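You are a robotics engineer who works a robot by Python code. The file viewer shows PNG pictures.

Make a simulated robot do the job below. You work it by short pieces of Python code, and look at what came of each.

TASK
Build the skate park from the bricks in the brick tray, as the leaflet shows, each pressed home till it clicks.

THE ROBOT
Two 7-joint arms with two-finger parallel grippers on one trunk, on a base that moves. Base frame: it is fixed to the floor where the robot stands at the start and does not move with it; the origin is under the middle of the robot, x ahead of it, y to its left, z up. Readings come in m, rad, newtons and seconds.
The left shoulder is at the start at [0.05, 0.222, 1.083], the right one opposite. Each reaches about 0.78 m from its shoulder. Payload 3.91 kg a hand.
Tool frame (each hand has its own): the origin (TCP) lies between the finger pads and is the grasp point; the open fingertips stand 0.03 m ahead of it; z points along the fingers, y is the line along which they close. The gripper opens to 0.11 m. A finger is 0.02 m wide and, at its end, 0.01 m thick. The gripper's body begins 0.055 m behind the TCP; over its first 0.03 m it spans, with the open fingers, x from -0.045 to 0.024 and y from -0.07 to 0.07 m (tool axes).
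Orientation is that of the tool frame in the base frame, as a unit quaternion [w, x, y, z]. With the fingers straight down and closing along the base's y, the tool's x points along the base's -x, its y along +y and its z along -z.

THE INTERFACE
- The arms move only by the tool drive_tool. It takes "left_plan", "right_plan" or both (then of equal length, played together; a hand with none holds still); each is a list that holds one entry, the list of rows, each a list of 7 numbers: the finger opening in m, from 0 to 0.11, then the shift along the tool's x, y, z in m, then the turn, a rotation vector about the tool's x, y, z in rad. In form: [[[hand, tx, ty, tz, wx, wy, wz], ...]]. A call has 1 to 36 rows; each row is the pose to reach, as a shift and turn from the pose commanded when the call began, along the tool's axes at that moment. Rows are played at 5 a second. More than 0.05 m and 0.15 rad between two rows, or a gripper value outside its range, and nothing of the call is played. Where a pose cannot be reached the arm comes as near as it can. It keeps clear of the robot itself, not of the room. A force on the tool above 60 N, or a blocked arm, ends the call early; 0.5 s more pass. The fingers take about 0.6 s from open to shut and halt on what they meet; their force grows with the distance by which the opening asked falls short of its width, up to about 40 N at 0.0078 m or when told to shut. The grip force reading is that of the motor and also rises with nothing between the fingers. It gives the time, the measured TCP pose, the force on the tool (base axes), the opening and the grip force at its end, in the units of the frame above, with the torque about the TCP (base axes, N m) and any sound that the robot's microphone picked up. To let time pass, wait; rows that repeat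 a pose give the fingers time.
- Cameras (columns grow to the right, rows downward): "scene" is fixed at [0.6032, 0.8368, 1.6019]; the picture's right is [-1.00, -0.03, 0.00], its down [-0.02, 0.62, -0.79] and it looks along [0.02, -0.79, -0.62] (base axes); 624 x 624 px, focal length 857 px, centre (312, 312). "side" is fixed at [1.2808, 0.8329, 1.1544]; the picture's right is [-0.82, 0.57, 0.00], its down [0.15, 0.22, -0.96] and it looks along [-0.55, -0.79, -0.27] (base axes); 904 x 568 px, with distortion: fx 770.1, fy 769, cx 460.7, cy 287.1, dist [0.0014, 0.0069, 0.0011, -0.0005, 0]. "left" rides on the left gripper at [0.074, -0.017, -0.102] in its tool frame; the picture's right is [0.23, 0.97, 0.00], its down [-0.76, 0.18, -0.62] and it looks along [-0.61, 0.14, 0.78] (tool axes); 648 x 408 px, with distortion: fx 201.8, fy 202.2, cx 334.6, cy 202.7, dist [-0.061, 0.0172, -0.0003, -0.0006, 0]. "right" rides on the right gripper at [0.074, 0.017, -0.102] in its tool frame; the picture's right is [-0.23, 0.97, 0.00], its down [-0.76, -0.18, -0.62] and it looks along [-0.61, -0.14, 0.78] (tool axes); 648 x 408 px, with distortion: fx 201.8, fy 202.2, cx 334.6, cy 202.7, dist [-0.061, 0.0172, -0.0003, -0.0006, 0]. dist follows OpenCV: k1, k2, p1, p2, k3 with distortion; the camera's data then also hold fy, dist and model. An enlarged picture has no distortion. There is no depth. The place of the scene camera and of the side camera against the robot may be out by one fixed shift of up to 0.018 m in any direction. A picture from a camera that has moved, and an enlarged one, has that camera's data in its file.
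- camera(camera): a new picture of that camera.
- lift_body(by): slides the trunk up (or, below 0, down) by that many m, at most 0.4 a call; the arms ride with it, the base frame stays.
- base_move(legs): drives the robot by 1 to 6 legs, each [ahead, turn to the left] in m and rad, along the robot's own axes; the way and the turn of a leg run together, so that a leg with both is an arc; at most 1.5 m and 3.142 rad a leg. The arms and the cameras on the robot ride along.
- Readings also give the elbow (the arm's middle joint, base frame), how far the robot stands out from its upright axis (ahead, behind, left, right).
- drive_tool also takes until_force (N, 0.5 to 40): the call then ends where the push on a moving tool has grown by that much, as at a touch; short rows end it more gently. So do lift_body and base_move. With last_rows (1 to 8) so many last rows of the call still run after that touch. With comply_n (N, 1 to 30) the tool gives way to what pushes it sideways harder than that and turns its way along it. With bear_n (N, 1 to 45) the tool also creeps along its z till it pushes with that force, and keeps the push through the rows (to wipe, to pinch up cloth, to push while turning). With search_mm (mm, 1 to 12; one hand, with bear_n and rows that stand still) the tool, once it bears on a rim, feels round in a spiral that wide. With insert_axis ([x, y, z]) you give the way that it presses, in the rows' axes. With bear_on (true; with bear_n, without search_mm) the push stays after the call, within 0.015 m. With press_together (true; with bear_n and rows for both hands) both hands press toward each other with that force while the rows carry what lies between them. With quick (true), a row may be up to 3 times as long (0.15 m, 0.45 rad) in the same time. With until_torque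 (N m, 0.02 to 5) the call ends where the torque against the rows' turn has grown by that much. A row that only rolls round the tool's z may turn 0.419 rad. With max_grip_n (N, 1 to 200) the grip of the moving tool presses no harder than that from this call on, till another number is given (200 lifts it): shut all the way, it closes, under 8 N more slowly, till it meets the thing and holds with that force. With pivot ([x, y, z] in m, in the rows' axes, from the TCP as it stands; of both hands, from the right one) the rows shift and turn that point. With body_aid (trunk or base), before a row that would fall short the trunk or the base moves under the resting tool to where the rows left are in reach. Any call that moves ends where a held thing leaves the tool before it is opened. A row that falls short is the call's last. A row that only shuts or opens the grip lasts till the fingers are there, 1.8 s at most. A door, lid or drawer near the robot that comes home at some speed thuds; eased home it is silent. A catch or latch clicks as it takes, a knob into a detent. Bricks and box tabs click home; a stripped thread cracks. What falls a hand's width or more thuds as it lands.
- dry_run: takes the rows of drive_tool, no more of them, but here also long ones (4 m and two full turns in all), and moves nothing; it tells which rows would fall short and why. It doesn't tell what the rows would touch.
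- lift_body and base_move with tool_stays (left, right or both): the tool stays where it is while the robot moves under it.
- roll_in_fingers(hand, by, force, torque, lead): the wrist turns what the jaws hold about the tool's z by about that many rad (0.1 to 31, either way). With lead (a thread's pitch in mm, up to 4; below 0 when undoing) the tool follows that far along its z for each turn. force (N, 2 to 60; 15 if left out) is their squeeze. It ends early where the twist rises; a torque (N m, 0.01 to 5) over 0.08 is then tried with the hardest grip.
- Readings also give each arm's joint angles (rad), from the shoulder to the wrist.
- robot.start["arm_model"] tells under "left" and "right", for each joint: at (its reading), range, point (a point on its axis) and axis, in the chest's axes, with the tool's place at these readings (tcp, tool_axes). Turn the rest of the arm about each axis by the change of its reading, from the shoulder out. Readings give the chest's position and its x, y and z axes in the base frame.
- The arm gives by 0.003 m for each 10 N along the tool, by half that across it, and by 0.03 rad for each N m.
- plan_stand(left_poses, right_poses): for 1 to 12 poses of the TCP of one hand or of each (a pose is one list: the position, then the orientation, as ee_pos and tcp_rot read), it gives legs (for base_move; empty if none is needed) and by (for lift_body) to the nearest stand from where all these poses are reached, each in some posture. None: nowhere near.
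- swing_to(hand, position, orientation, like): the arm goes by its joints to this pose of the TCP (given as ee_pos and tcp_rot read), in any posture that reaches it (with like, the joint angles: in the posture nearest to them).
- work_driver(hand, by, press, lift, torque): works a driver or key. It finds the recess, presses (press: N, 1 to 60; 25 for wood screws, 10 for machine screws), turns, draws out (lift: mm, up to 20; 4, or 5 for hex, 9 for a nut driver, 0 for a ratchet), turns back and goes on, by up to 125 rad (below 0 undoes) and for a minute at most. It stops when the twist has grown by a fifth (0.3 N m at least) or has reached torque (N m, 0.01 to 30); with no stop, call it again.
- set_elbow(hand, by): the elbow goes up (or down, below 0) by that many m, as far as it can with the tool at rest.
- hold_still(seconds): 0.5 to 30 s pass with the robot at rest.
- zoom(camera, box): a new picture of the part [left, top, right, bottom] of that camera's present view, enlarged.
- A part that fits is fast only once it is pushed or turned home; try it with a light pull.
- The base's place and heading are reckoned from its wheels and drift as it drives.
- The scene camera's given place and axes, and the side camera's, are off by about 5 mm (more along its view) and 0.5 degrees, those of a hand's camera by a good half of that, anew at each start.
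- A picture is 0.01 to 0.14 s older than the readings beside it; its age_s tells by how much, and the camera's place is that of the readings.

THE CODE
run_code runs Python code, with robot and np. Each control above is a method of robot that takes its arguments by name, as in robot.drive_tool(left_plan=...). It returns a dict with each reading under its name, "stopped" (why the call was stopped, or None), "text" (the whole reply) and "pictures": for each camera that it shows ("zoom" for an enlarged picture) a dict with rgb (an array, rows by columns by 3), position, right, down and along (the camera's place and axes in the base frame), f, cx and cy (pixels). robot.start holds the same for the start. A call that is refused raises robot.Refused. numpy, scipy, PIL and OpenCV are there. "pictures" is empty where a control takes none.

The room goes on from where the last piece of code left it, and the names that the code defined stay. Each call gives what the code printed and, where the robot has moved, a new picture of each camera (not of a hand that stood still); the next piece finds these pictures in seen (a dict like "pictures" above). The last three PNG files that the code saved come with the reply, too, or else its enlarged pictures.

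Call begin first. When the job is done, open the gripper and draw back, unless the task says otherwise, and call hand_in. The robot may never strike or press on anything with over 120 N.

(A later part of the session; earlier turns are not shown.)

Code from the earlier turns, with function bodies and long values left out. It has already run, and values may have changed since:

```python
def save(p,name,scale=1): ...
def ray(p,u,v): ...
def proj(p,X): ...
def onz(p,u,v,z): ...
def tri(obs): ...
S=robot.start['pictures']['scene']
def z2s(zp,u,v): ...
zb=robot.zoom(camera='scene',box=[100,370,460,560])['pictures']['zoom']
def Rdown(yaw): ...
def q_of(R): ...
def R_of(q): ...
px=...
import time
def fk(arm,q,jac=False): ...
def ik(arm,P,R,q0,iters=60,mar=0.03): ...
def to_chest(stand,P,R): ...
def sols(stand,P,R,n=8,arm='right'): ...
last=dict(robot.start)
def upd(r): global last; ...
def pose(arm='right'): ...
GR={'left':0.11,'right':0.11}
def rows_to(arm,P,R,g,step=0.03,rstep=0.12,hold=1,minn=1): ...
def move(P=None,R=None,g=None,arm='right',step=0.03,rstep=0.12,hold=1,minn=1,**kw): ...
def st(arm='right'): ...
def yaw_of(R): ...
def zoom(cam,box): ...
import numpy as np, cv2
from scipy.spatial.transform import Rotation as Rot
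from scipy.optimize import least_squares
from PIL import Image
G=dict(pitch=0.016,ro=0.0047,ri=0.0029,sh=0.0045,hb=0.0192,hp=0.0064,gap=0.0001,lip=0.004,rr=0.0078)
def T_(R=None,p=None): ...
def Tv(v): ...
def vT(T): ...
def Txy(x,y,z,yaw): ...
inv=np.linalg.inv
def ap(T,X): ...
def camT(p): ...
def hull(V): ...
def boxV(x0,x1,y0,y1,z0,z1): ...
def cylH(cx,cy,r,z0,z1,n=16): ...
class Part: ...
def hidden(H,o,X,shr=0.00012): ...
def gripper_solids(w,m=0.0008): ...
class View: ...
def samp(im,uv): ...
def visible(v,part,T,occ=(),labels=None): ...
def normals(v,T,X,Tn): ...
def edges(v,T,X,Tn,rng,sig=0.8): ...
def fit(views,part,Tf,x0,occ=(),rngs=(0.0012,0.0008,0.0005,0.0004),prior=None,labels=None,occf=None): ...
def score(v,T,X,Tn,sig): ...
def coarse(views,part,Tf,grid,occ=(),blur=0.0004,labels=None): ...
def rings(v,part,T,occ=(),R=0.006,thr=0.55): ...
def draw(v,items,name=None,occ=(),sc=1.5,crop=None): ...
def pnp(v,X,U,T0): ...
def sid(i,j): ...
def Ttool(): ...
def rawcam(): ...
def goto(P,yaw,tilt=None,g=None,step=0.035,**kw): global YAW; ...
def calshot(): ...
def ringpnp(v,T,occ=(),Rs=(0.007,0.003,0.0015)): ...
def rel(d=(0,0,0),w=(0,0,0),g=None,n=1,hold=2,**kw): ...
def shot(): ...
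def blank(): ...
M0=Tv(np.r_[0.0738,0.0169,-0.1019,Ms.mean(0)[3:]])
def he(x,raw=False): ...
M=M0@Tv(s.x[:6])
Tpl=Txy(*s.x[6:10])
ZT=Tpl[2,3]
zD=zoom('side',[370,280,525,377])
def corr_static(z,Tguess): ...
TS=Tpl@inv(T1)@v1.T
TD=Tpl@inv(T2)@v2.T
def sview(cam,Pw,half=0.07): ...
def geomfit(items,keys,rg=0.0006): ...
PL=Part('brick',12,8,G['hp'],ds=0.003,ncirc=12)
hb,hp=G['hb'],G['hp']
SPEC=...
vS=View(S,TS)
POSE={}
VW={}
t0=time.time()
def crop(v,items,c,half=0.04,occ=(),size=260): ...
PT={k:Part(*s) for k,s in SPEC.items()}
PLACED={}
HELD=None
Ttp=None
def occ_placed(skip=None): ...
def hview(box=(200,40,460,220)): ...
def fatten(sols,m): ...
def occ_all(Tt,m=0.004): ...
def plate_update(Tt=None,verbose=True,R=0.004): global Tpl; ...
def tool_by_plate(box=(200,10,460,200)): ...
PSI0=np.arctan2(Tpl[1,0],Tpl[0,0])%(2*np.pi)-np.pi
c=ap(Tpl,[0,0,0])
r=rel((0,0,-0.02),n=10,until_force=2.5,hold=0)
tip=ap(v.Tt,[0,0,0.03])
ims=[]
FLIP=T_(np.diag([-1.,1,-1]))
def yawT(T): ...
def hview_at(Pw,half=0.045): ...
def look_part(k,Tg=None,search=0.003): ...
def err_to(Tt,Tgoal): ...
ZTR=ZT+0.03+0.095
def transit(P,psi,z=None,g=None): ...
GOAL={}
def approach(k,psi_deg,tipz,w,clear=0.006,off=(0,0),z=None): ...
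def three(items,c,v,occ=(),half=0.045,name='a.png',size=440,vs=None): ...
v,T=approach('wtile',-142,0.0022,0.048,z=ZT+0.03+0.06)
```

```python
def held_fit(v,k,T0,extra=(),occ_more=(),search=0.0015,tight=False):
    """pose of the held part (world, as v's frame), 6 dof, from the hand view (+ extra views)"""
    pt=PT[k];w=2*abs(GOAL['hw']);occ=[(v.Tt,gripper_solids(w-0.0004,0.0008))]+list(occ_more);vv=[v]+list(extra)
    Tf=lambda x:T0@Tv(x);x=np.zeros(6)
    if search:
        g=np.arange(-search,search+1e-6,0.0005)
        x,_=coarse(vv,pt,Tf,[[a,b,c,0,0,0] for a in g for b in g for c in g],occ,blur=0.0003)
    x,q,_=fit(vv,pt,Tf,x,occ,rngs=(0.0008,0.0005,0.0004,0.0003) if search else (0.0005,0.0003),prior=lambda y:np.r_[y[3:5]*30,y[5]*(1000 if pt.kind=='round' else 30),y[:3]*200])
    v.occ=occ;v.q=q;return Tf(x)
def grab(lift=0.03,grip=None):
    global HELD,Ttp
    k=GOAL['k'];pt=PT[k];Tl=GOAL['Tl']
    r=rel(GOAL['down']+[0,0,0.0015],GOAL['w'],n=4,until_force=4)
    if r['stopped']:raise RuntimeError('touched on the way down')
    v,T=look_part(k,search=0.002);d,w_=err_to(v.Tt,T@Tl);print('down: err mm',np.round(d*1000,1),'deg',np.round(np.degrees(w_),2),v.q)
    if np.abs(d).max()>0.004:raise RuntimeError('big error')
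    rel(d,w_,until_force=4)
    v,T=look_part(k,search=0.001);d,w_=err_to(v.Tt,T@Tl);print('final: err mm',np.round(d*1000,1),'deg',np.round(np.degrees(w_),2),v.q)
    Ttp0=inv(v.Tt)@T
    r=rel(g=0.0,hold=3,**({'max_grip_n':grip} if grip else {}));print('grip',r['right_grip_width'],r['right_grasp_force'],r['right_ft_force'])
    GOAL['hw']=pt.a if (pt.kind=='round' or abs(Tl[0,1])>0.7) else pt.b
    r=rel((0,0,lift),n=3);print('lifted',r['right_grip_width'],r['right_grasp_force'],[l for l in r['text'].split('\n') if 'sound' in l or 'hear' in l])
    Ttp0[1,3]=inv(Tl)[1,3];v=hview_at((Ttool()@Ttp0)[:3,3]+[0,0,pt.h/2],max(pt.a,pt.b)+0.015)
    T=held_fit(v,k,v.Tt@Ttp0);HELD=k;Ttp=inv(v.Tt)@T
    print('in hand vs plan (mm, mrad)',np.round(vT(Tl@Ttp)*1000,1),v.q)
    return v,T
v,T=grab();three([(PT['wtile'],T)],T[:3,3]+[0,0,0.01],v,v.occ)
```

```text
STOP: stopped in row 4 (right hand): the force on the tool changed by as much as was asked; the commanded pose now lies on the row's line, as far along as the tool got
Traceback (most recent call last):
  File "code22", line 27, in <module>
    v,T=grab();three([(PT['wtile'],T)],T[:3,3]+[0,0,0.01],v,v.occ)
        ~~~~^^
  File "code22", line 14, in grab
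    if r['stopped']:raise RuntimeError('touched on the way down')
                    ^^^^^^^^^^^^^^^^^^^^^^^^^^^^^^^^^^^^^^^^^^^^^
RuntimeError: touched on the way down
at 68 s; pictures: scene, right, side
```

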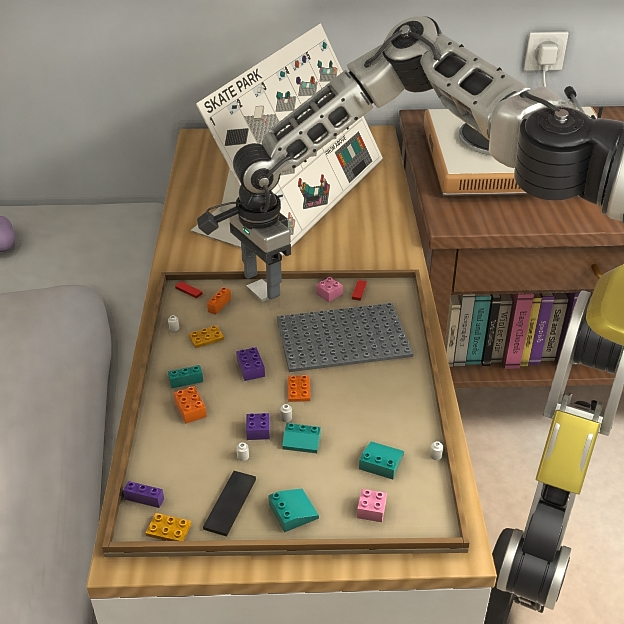

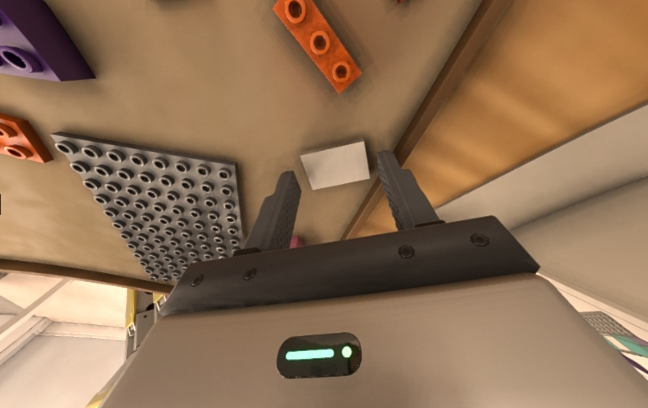

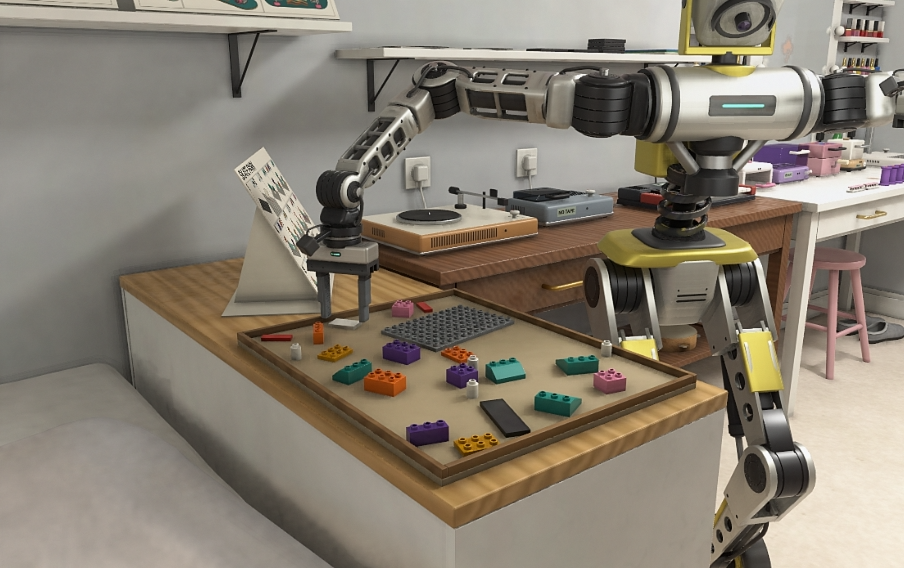

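```python
st();v,T=look_part('wtile');print(v.Tt[2,3]-0.03-ZT)
three([(PT['wtile'],T)],ap(v.Tt,[0,-0.0,0.03]),v,v.occ,half=0.06,size=520)
def ortho(v,x0,x1,y0,y1,z,res=0.0005):
    gx,gy=np.meshgrid(np.arange(x1,x0,-res),np.arange(y0,y1,res))
    return samp(v.rgb.astype(np.float32),v.pr(np.stack([gx,gy,0*gx+z],-1))).astype(np.uint8)
vb=View(zb,TS);vD=View(zD,TD)
# rim from side zoom (corner near red2): outer top, inner top, inner floor
for nm,uv,h in [('outer top',(738,74),None),('inner top',(732,85),None),('inner floor',(732,135),0)]:
    print(nm,[np.round(vD.onz(uv[0]/1.5,uv[1]/1.5,ZT+hh),4) for hh in (0,0.012)])
for nm,uv in [('far inner floor L',(207,50)),('far inner floor R',(981,43)),('left floor near',(38,864))]:print(nm,vb.onz(uv[0]/1.8,uv[1]/1.8,ZT))
for nm,uv in [('far inner top L',(205,35)),('far inner top R',(982,28)),('near inner top L',(30,866)),('near inner top R',(1120,853))]:print(nm,vb.onz(uv[0]/1.8,uv[1]/1.8,ZT+0.012))
```

```text
right p [ 0.7343 -0.2995  0.7715] yaw -142.4 tilt [0. 0.] F [0.1, 0.0, 1.2] w 0.0599 0.2 q [1.398, 2.25, -2.025, 1.515, -1.407, 0.993, -0.302] el [0.4992, -0.3653, 1.1147]
0.013012585967898005
outer top [array([ 0.4467, -0.39  ,  0.7282]), array([ 0.4707, -0.3545,  0.7402])]
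inner top [array([ 0.453 , -0.3831,  0.7282]), array([ 0.4768, -0.3478,  0.7402])]
inner floor [array([ 0.4759, -0.3493,  0.7282]), array([ 0.499 , -0.315 ,  0.7402])]
far inner floor L [ 0.90071135 -0.32568323  0.72823749]
far inner floor R [ 0.47756122 -0.34632568  0.72823749]
left floor near [0.87408841 0.20913412 0.72823749]
far inner top L [ 0.90002922 -0.32315261  0.74023749]
far inner top R [ 0.47798955 -0.34373139  0.74023749]
near inner top L [0.87318383 0.21892233 0.74023749]
near inner top R [0.45392283 0.1976057  0.74023749]
at 68 s; pictures: a.png
```

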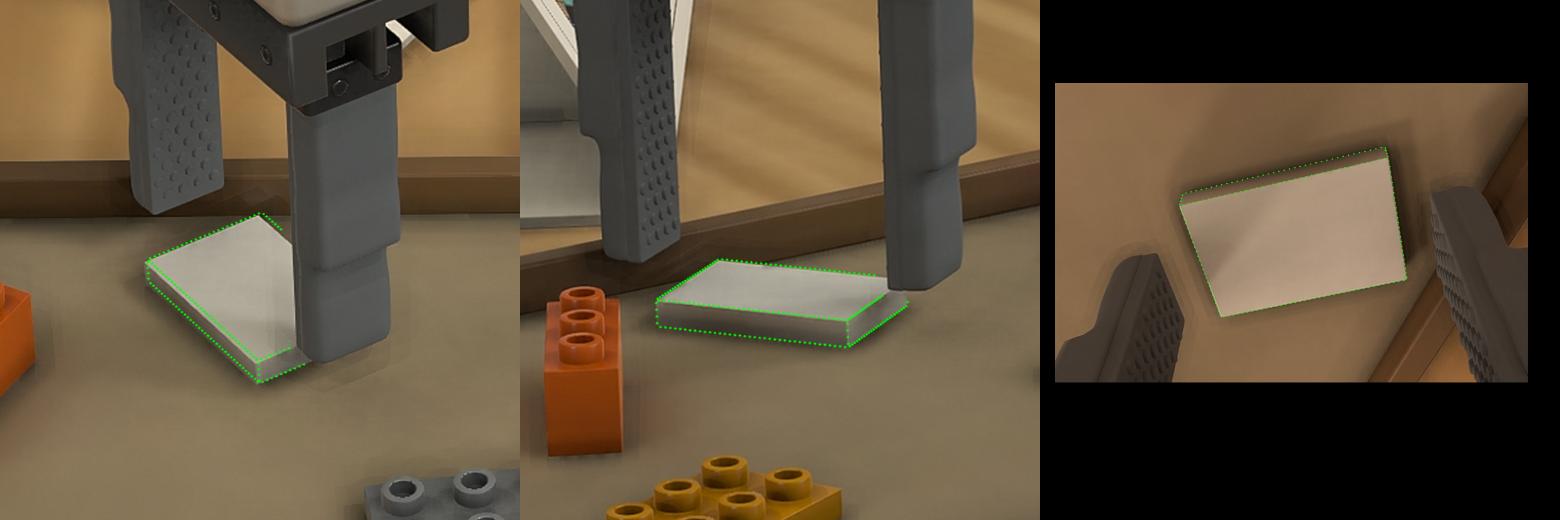

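```python
rel((0,0,0.02))
TRAY=np.array([(0.477,-0.3475),(0.9005,-0.3265),(0.8735,0.218),(0.4505,0.197)])
def rectpts(T,x0,x1,y0,y1,n=12):
    t=np.linspace(0,1,n)[:,None];c=np.array([[x0,y0],[x1,y0],[x1,y1],[x0,y1],[x0,y0]])
    P=np.vstack([c[i]+(c[i+1]-c[i])*t for i in range(4)]);return ap(T,np.c_[P,0*P[:,0]])
def clearance(k,psi,w,clear,off=(0,0),T=None):
    T=POSE[k] if T is None else T;c=ap(T,[off[0],off[1],0]);Tt=Txy(c[0],c[1],ZT,psi)
    P=np.vstack([rectpts(Tt,-0.01,0.01,s*(w/2),s*(w/2+clear+0.01)) for s in(-1,1)]);out={}
    d=[]
    for i in range(4):
        e=TRAY[(i+1)%4]-TRAY[i];e=e/np.linalg.norm(e);d.append(((P[:,:2]-TRAY[i])@[-e[1],e[0]]).min())
    out['wall']=min(d)
    for k2,T2 in list(POSE.items())+[('plate',Tpl)]:
        if k2==k or k2 in PLACED:continue
        pt=PL if k2=='plate' else PT[k2];Q=ap(inv(T2),P)
        if pt.kind=='round':dd=np.hypot(Q[:,0],Q[:,1])-G['rr']
        else:
            q=np.abs(Q[:,:2])-[pt.a,pt.b];dd=np.linalg.norm(np.maximum(q,0),axis=1)+np.minimum(q.max(1),0)
        out[k2]=dd.min()
    return [(a,round(b*1000,1)) for a,b in sorted(out.items(),key=lambda x:x[1])[:2]]
for k,pt in PT.items():
    th=yawT(POSE[k]);print(k,round(np.degrees(th)),'along y',clearance(k,th,2*pt.b,0.005),'| along x',clearance(k,th+np.pi/2,2*pt.a,0.005))
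v,T=approach('wtile',-52,0.0018,0.032,0.005,z=ZT+0.03+0.04)
v,T=grab();st();three([(PT['wtile'],T)],T[:3,3]+[0,0,0.01],v,v.occ)
```

```text
red1 56 along y [('wall', np.float64(3.3)), ('or13', np.float64(18.5))] | along x [('wall', np.float64(10.1)), ('or13', np.float64(45.5))]
red2 168 along y [('wall', np.float64(-0.5)), ('plate', np.float64(8.0))] | along x [('pink1', np.float64(4.5)), ('wall', np.float64(24.0))]
or13 155 along y [('wtile', np.float64(21.3)), ('yel1', np.float64(22.0))] | along x [('red1', np.float64(18.9)), ('wtile', np.float64(41.0))]
pur13 76 along y [('wall', np.float64(-9.5)), ('yel2', np.float64(9.5))] | along x [('wall', np.float64(14.3)), ('yel2', np.float64(15.2))]
wtile 38 along y [('wall', np.float64(0.0)), ('plate', np.float64(37.8))] | along x [('wall', np.float64(11.7)), ('or13', np.float64(21.0))]
pink1 45 along y [('red2', np.float64(8.6)), ('wall', np.float64(15.4))] | along x [('red2', np.float64(14.2)), ('wall', np.float64(17.0))]
pink2 80 along y [('wall', np.float64(33.7)), ('s3b', np.float64(34.8))] | along x [('wall', np.float64(18.1)), ('s3a', np.float64(25.4))]
pur22 5 along y [('r3', np.float64(10.3)), ('r2', np.float64(21.3))] | along x [('s2b', np.float64(7.0)), ('r2', np.float64(8.0))]
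r1 0 along y [('yel1', np.float64(15.7)), ('wall', np.float64(17.6))] | along x [('wall', np.float64(5.3)), ('yel1', np.float64(9.6))]
r2 0 along y [('s2b', np.float64(4.7)), ('orplate', np.float64(9.5))] | along x [('pur22', np.float64(-0.2)), ('s2b', np.float64(18.1))]
r3 0 along y [('black', np.float64(6.6)), ('pur22', np.float64(7.4))] | along x [('black', np.float64(19.3)), ('pur22', np.float64(20.6))]
r4 2 along y [('wall', np.float64(2.9)), ('s3a', np.float64(32.7))] | along x [('wall', np.float64(-9.7)), ('s3a', np.float64(19.5))]
yel1 118 along y [('r1', np.float64(27.0)), ('or13', np.float64(38.7))] | along x [('r1', np.float64(23.2)), ('or13', np.float64(29.9))]
yel2 77 along y [('black', np.float64(1.8)), ('wall', np.float64(3.7))] | along x [('wall', np.float64(-8.5)), ('pur13', np.float64(14.8))]
orplate 4 along y [('plate', np.float64(1.0)), ('r2', np.float64(11.7))] | along x [('pur23', np.float64(28.0)), ('plate', np.float64(29.3))]
pur23 20 along y [('orplate', np.float64(35.2)), ('yel1', np.float64(40.8))] | along x [('plate', np.float64(23.2)), ('orplate', np.float64(33.4))]
or23 27 along y [('s2a', np.float64(10.8)), ('wall', np.float64(47.5))] | along x [('s2a', np.float64(36.1)), ('wall', np.float64(40.6))]
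s2a -71 along y [('wall', np.float64(18.8)), ('or23', np.float64(34.6))] | along x [('or23', np.float64(9.8)), ('yel1', np.float64(35.4))]
s2b 83 along y [('pur22', np.float64(5.5)), ('r2', np.float64(24.9))] | along x [('r2', np.float64(15.2)), ('pur22', np.float64(36.9))]
s3a -110 along y [('r4', np.float64(29.2)), ('wall', np.float64(46.9))] | along x [('pink2', np.float64(26.7)), ('r4', np.float64(46.2))]
s3b -151 along y [('wall', np.float64(10.8)), ('black', np.float64(29.3))] | along x [('wall', np.float64(24.1)), ('black', np.float64(29.9))]
black 73 along y [('s3b', np.float64(16.2)), ('yel2', np.float64(33.9))] | along x [('wall', np.float64(0.3)), ('r3', np.float64(9.0))]
above: err mm [ 0.3 -0.8 -0.2] deg [-0.15 -0.02  0.28] [(201, 1.0)]
down: err mm [ 0.4 -0.7 -1.7] deg [-0.19 -0.05 -0.18] [(201, 1.0)]
final: err mm [ 0.4 -0.   0.4] deg [ 0.35  0.02 -0.23] [(201, 1.0)]
grip 0.0305 40.4 [-0.6, 0.3, 0.1]
lifted 0.0305 40.3 []
in hand vs plan (mm, mrad) [ -0.7  -0.3   0.3   9.8  11.2 -14.4] [(180, 0.81)]
right p [ 0.7349 -0.2988  0.7904] yaw -52.4 tilt [ 0.16 -0.46] F [-0.2, 0.8, 0.2] w 0.0305 40.3 q [1.414, 2.288, -1.943, 1.541, -1.445, 1.089, -1.862] el [0.49, -0.3668, 1.1124]
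at 77 s; pictures: scene, right, side, a.png
```

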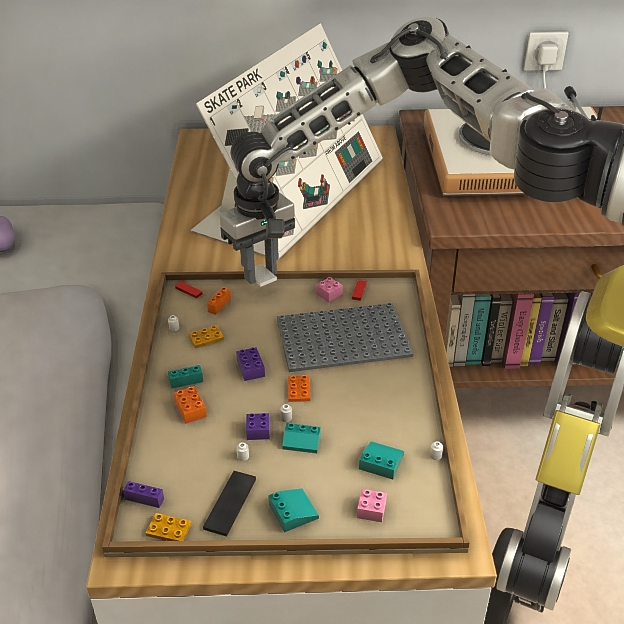

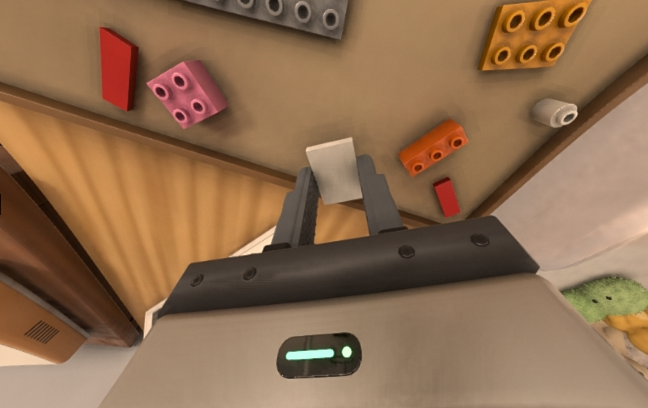

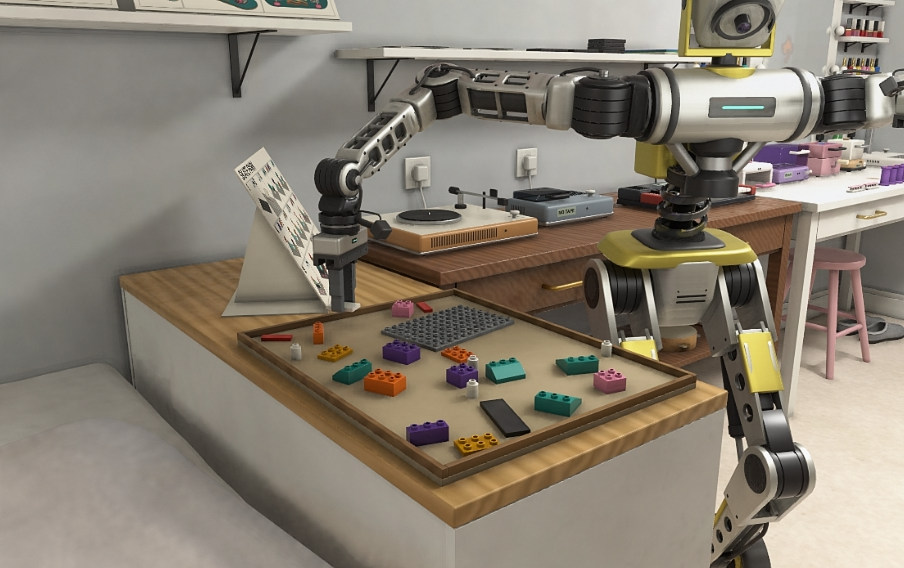

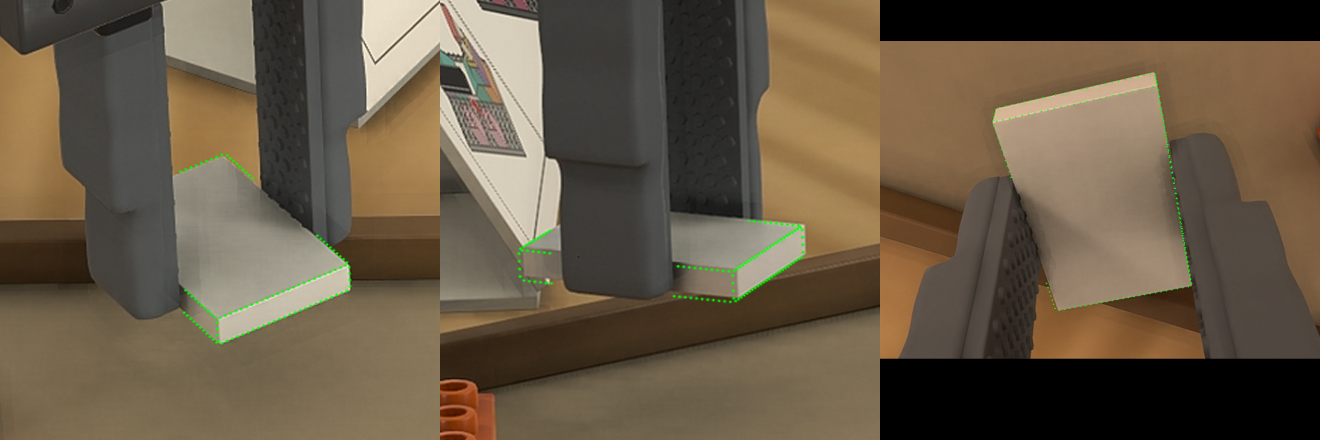

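```python
def target(ic,jc,z,flip=False): return Txy((ic-5.5)*0.016,(jc-3.5)*0.016,hp+z,np.pi if flip else 0)
def measure(verbose=False,search=0.001):
    """pose of held part in the plate frame from all three cameras"""
    global Ttp
    k=HELD;pt=PT[k]
    vp=plate_update();vw=tool_by_plate();Tt=vw.Tt;T0=Tt@Ttp;c=T0[:3,3]+[0,0,pt.h/2]
    v=hview_at(c,max(pt.a,pt.b)+0.015);v.T=vw.T;v.Tt=Tt
    vs=[sview('scene',c),sview('side',c,0.05)]
    T=held_fit(v,k,T0,vs,occ_placed(),search=search);q=v.q
    if verbose:
        Th=held_fit(v,k,T,(),occ_placed(),search=0);print('  hand-only diff',np.round(vT(inv(T)@Th)*1000,1))
    v.q=q;v.vs=vs;v.slip=vT(inv(T0)@T);Ttp=inv(Tt)@T
    return v,T
def perr(T,Tg):
    Tg=Tpl@Tg;d=Tg[:3,3]-T[:3,3];w=Rot.from_matrix(Tg[:3,:3]@T[:3,:3].T).as_rotvec()
    return d,w
def pstr(d,w): return 'err(i,j,z) mm %s deg %s'%(np.round(Tpl[:3,:3].T@d*1000,2),np.round(np.degrees(Tpl[:3,:3].T@w),2))
def nudge(T,Tt,d,w,**kw):
    dt=d+np.cross(w,Tt[:3,3]-T[:3,3]);return rel(dt,w,**kw)
def hover(Tg,psi_deg,z=None,up=0.0075,tol=0.0004):
    k=HELD;pt=PT[k];psi=np.radians(psi_deg)
    opts=[0] if pt.kind=='slope' else [0,np.pi/2,np.pi,-np.pi/2] if pt.nx==pt.ny else [0,np.pi]
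    if pt.kind=='round':opts=np.radians(np.arange(0,360,1.0))
    def dy(a):return abs((yaw_of((Tpl@Tg@Txy(0,0,0,a)@inv(Ttp))[:3,:3])-psi+np.pi)%(2*np.pi)-np.pi)
    a=min(opts,key=dy);assert dy(a)<0.3;Tg=Tg@Txy(0,0,0,a);GOAL['Tg']=Tg
    Tt=Tpl@Tg@inv(Ttp);psi=psi+(yaw_of(Tt[:3,:3])-psi+np.pi)%(2*np.pi)-np.pi;GOAL['ppsi']=psi
    transit(Tt[:3,3]+[0,0,up+0.008],psi,z)
    return servo(up,tol)
def servo(up=0.0075,tol=0.0004,n=7):
    for it in range(n):
        v,T=measure(verbose=it==0);d,w=perr(T,GOAL['Tg']);print(pstr(d,w),v.q)
        d[2]+=up
        if np.abs(d).max()>0.013 or np.abs(w).max()>0.1:raise RuntimeError('big error')
        if np.linalg.norm(d[:2])<tol and abs(d[2])<0.0015 and np.abs(w).max()<0.008:break
        if it<n-1:nudge(T,v.Tt,d,w,until_force=5)
    GOAL['last']=(v,T);return v,T
def show(v,T,name='a.png',half=0.05):
    k=HELD;three([(PT[k],T)],T[:3,3]+[0,0,0.005],v,v.occ,half=half,vs=v.vs,name=name)
v,T=hover(target(5.5,5,0),-77.5,z=ZT+0.03+0.05);st();show(v,T)
```

```text
hand-only diff [-0.1 -0.2 -0.4 -5.   9.  -0.9]
err(i,j,z) mm [ -1.33  -1.2  -15.62] deg [ 0.74 -0.04 -0.22] [(180, 0.79), (113, 0.92), (101, 0.92)]
err(i,j,z) mm [ 0.24 -0.88 -7.7 ] deg [-0.12 -0.05 -0.25] [(180, 0.76), (113, 0.79), (101, 0.89)]
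err(i,j,z) mm [-0.59  0.37 -7.7 ] deg [-0.23 -0.19  0.25] [(180, 0.76), (113, 0.74), (101, 0.76)]
err(i,j,z) mm [-0.74 -0.59 -7.61] deg [-0.31 -0.16  0.21] [(180, 0.77), (113, 0.74), (101, 0.77)]
err(i,j,z) mm [ 0.99 -0.17 -7.78] deg [ 0.42  0.34 -0.26] [(180, 0.77), (113, 0.75), (101, 0.81)]
err(i,j,z) mm [-0.22 -0.57 -7.61] deg [-0.06 -0.12  0.07] [(180, 0.81), (113, 0.76), (101, 0.81)]
err(i,j,z) mm [-0.01  0.38 -7.71] deg [0.01 0.03 0.08] [(180, 0.79), (113, 0.73), (101, 0.86)]
right p [ 0.6021 -0.2065  0.772 ] yaw -76.8 tilt [ 0.   -0.73] F [-0.1, 1.3, -0.3] w 0.0305 40.3 q [1.192, 2.365, -2.019, 2.185, -1.785, 0.845, -0.798] el [0.473, -0.3682, 1.1622]
at 85 s; pictures: scene, right, side, a.png
```

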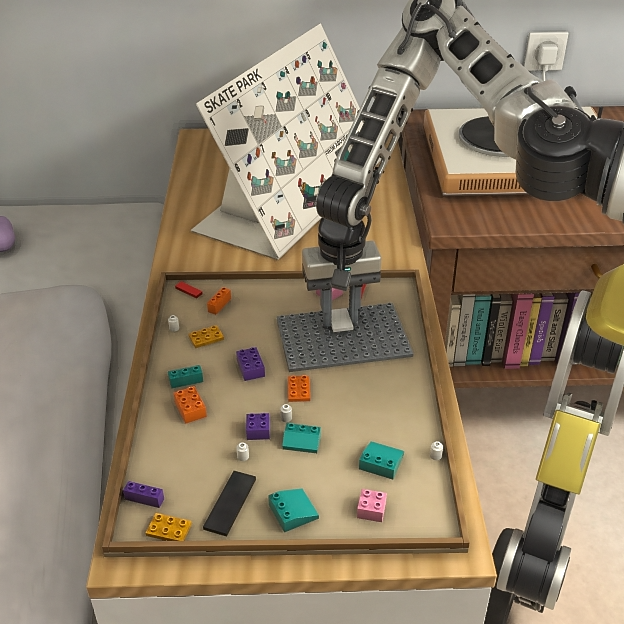

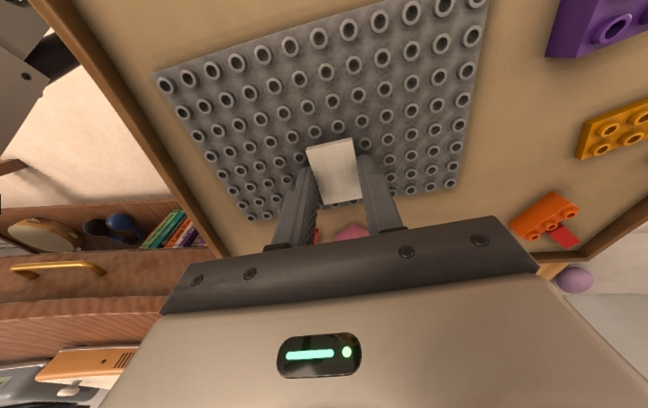

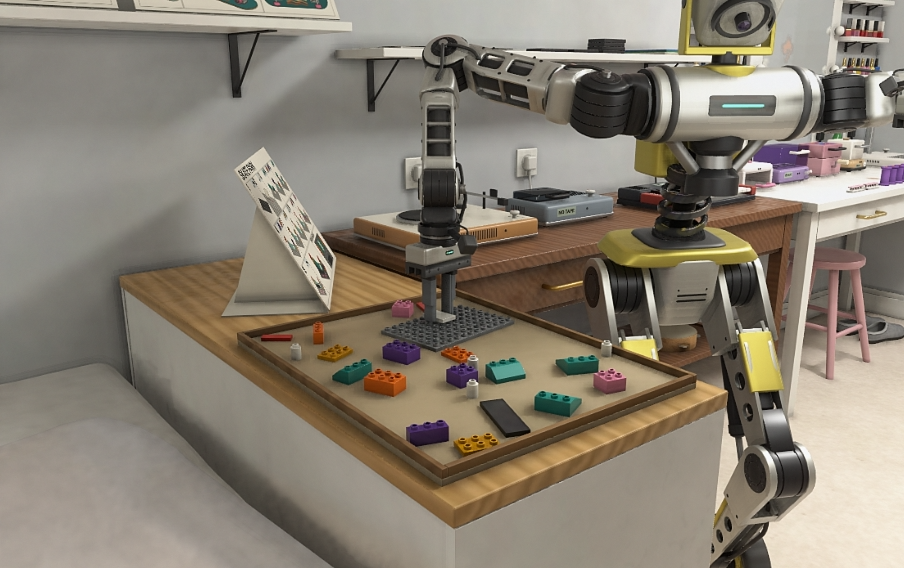

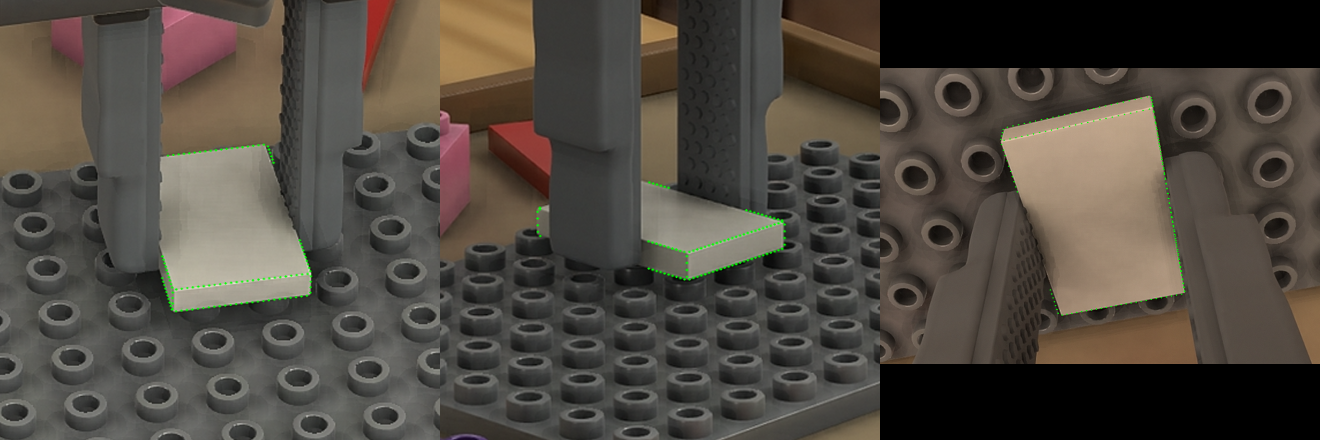

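```python
KEYS=set(robot.start)|{'right joints allow a turn about the tool\'s z of'}
def extra(r): return [l for l in r['text'].split('\n') if l.split(':')[0] not in KEYS and 'joints allow' not in l]
def rep(r=None):
    v,T=measure(search=0.001);d,w=perr(T,GOAL['Tg']);print(pstr(d,w),'F',last['right_ft_force'],'slip',np.round(v.slip*1000,1),v.q,extra(r) if r else '');GOAL['last']=(v,T);return v,T,d,w
r=rel((0,0,-0.002),n=2,until_force=5);v,T,d,w=rep(r)
r=rel((0,0,-0.004),n=6,until_force=6);v,T,d,w=rep(r);show(v,T)
```

```text
err(i,j,z) mm [-0.68  0.35 -5.09] deg [-0.1  -0.04  0.08] F [0.4, 0.7, 0.2] slip [ 0.   0.   0.  -1.9 -1.4  0.4] [(180, 0.76), (113, 0.77), (101, 0.77)] ['left_mean force: [0.13, -0.19, 0.35]', 'right_mean force: [-0.22, -0.31, -0.22]']
STOP: stopped in row 6 (right hand): the force on the tool changed by as much as was asked; the commanded pose now lies on the row's line, as far along as the tool got
err(i,j,z) mm [-0.66  0.47 -4.43] deg [-0.17 -0.15  0.04] F [-0.1, 0.3, 0.1] slip [-0.  -0.1 -0.1 -1.1 -1.4  0.5] [(180, 0.74), (113, 0.84), (101, 0.8)] ["stopped in row 6 (right hand): the force on the tool changed by as much as was asked; the commanded pose now lies on the row's line, as far along as the tool got"]
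at 88 s; pictures: scene, right, side, a.png
```

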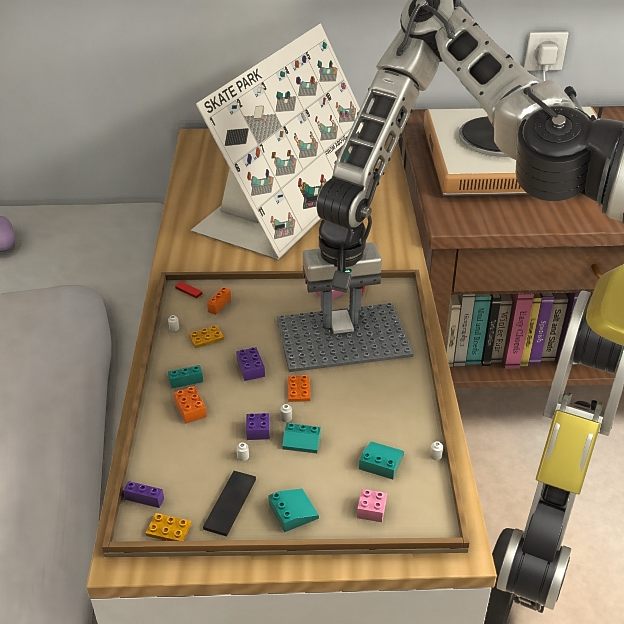

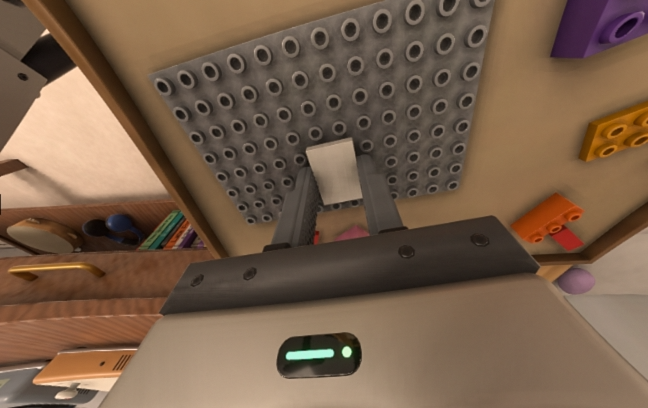

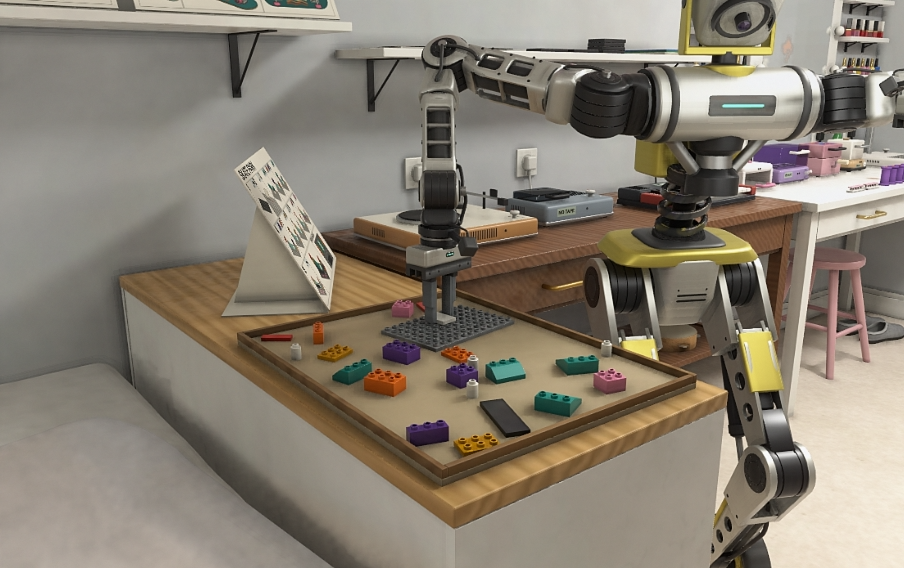

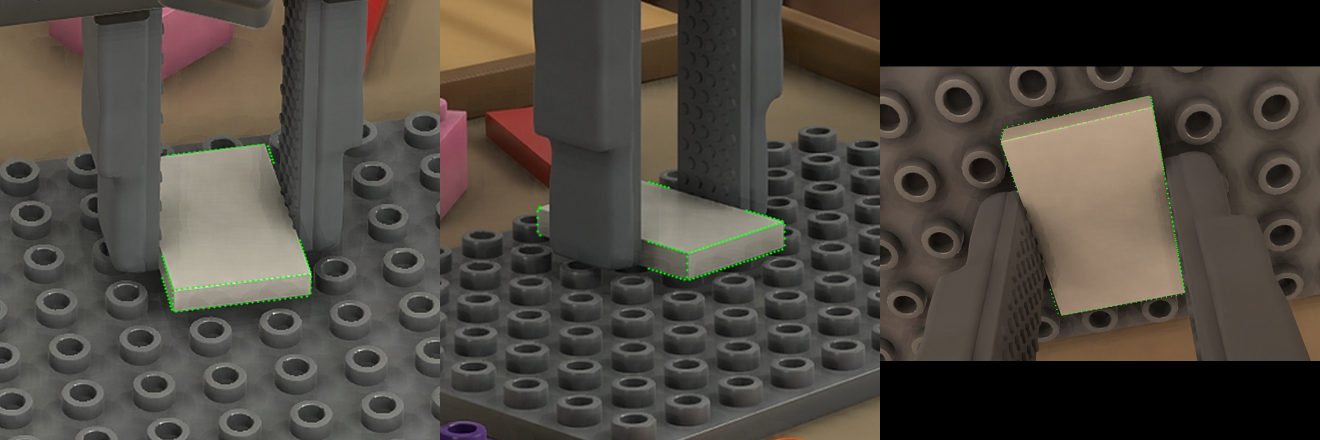

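```python
def trim(tol=0.0003,n=8,up=None,gain=0.75):
    v,T=GOAL['last'];d,w=perr(T,GOAL['Tg'])
    for it in range(n):
        if np.linalg.norm(d[:2])<tol and np.abs(w).max()<0.008:break
        d[2]=0 if up is None else d[2]+up
        r=nudge(T,v.Tt,d*gain,w*gain);v,T=measure(search=0.0005);d,w=perr(T,GOAL['Tg']);GOAL['last']=(v,T);print(' ',pstr(d,w),last['right_ft_force'])
    return v,T
def bear(N,rows=8,**kw):
    r=upd(robot.drive_tool(right_plan=[[[float(GR['right']),0,0,0,0,0,0]]*rows],bear_n=N,**kw))
    if r['stopped']:print('STOP:',r['stopped'])
    return r
trim(up=0.0048)
r=bear(6);v,T,d,w=rep(r);show(v,T)
```

```text
err(i,j,z) mm [ 0.38  0.27 -4.51] deg [-0.13 -0.08  0.06] [-1.0, -0.1, 1.2]
  err(i,j,z) mm [-0.68  0.68 -4.5 ] deg [-0.13 -0.12  0.07] [0.0, 0.4, -0.2]
  err(i,j,z) mm [ 0.37  0.44 -4.52] deg [0.   0.42 0.07] [-0.1, -0.7, 0.2]
  err(i,j,z) mm [ 0.16 -0.23 -4.31] deg [ 0.16  0.01 -0.25] [0.3, 0.3, -0.7]
err(i,j,z) mm [ 0.24 -0.41 -4.27] deg [-0.04  0.06 -0.29] F [-0.1, -0.1, 6.4] slip [ 0.   0.  -0.   0.3 -0.3  0.4] [(180, 0.77), (113, 0.8), (101, 0.82)] ['left_mean force: [-0.06, -0.02, 0.15]', 'right_mean force: [-0.03, -0.13, 5.61]']
at 92 s; pictures: scene, side, a.png
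```

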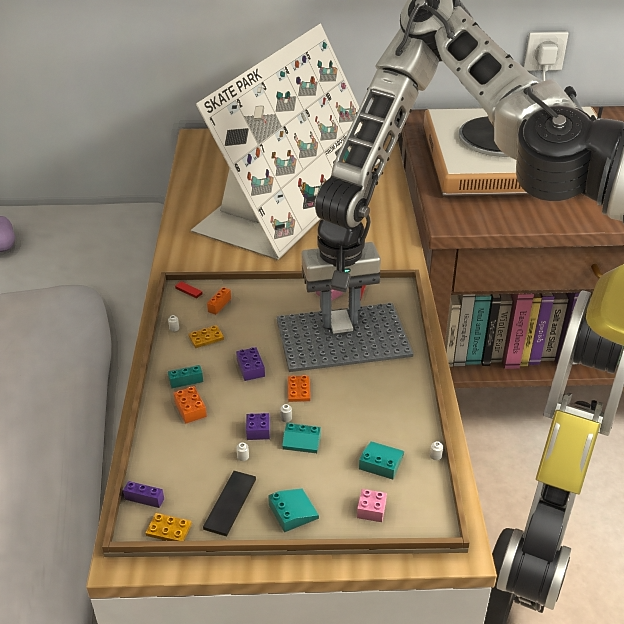

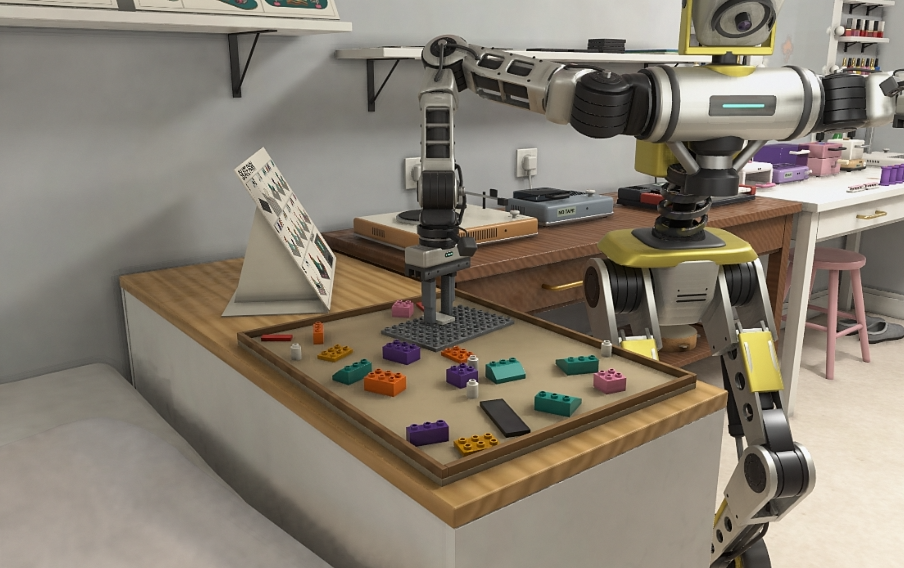

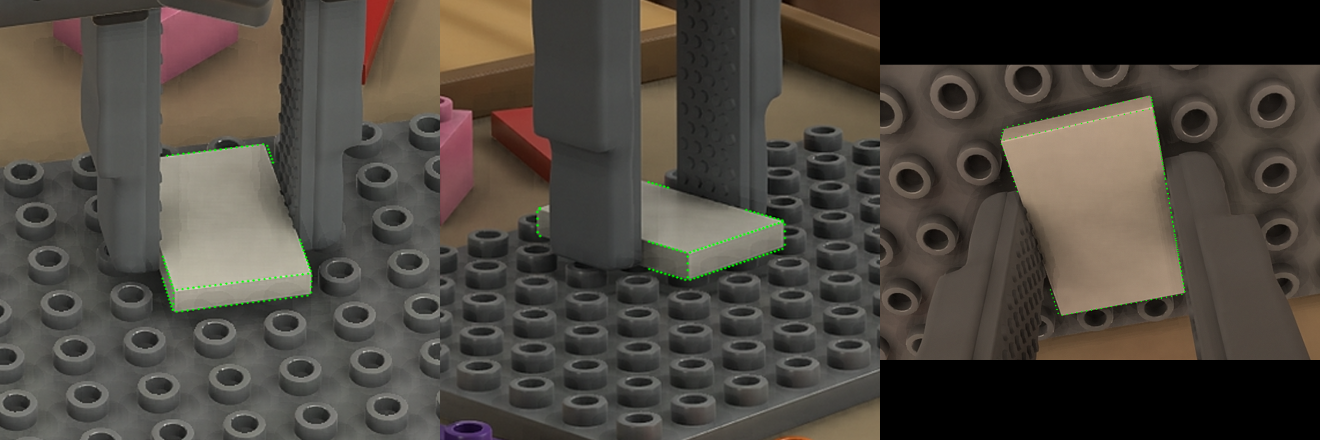

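```python
for N in (12,20,28):
    r=bear(N);v,T,d,w=rep(r)
    if d[2]>-0.0035:break
show(v,T)
```

```text
err(i,j,z) mm [ 0.22 -0.39 -4.18] deg [-0.26  0.15 -0.38] F [-0.1, -0.2, 11.5] slip [ 0.  -0.  -0.  -0.5  0.4  0.1] [(180, 0.77), (113, 0.84), (101, 0.8)] ['left_mean force: [-0.03, 0.0, -0.05]', 'right_mean force: [-0.08, -0.09, 11.23]']
err(i,j,z) mm [ 0.04 -0.21 -4.01] deg [-0.19 -0.07 -0.15] F [-1.3, -0.3, 19.2] slip [-0.   0.   0.  -0.1  1.1  0.6] [(180, 0.81), (113, 0.81), (101, 0.81)] ['left_mean force: [0.02, 0.1, 0.03]', 'right_mean force: [-0.8, -0.64, 18.9]']
err(i,j,z) mm [ 0.01 -0.21 -3.95] deg [-0.28 -0.16 -0.12] F [-0.8, -1.0, 27.8] slip [-0.  -0.   0.  -0.6 -0.1  0.4] [(180, 0.82), (113, 0.83), (101, 0.79)] ['left_mean force: [-0.11, 0.29, 0.0]', 'right_mean force: [-1.26, -1.35, 26.96]']
at 98 s; pictures: scene, side, a.png
```

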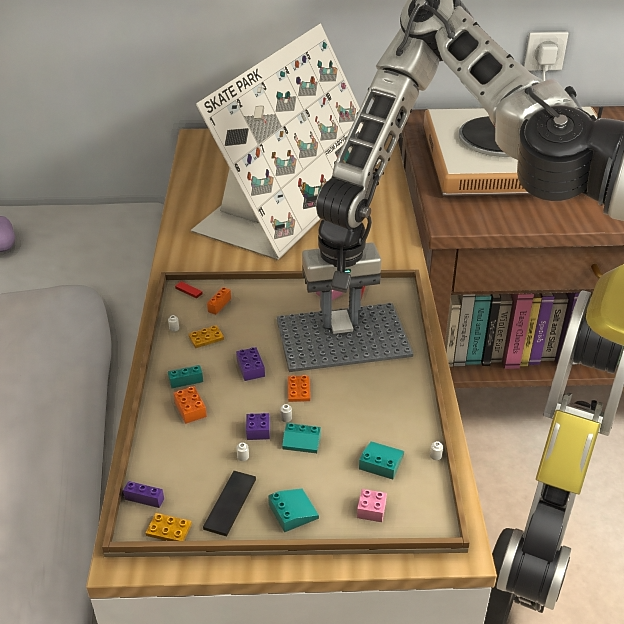

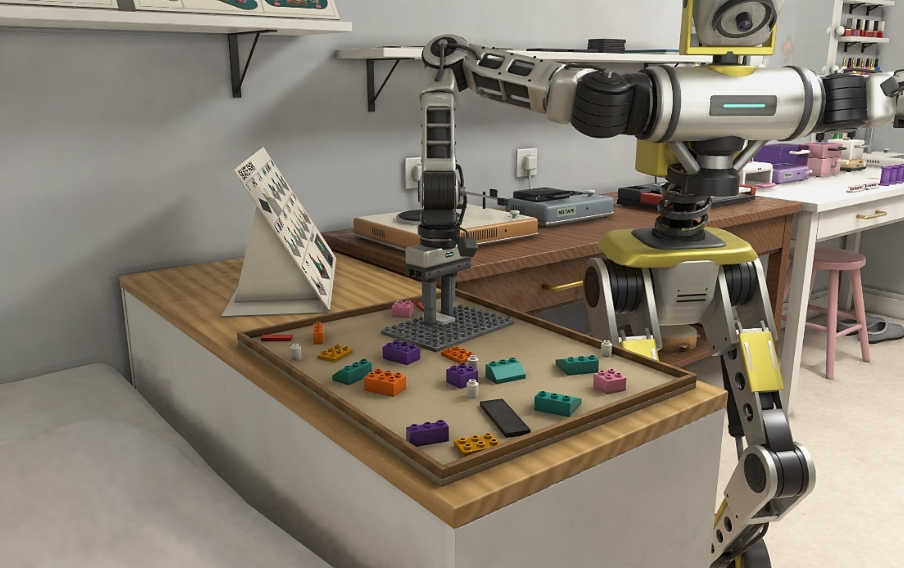

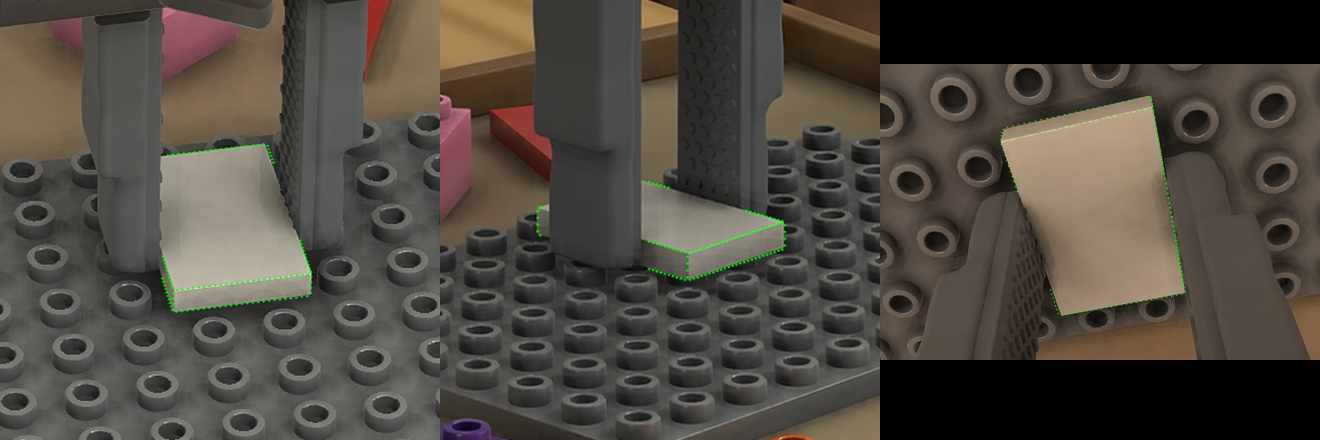

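```python
for N in (36,44):
    r=bear(N);v,T,d,w=rep(r);print('tip over plate',v.Tt[2,3]-0.03-ZT-hp)
    if d[2]>-0.0035:break
show(v,T,half=0.035)
```

```text
err(i,j,z) mm [ 0.01 -0.21 -3.93] deg [-0.34 -0.17 -0.12] F [-0.4, -2.4, 36.0] slip [ 0.   0.   0.  -0.4  0.   0. ] [(180, 0.81), (113, 0.85), (101, 0.8)] ['left_mean force: [-0.14, -0.01, 0.17]', 'right_mean force: [-1.42, -2.27, 35.37]']
tip over plate 0.0050164676832549935
err(i,j,z) mm [ 0.01 -0.2  -3.92] deg [-0.39 -0.17 -0.11] F [-1.3, -3.1, 44.3] slip [ 0.   0.   0.  -0.3  0.2 -0.2] [(180, 0.78), (113, 0.84), (101, 0.82)] ['left_mean force: [0.27, 0.07, -0.26]', 'right_mean force: [-1.15, -3.13, 42.65]']
tip over plate 0.0049955634789281165
at 101 s; pictures: scene, side, a.png
```

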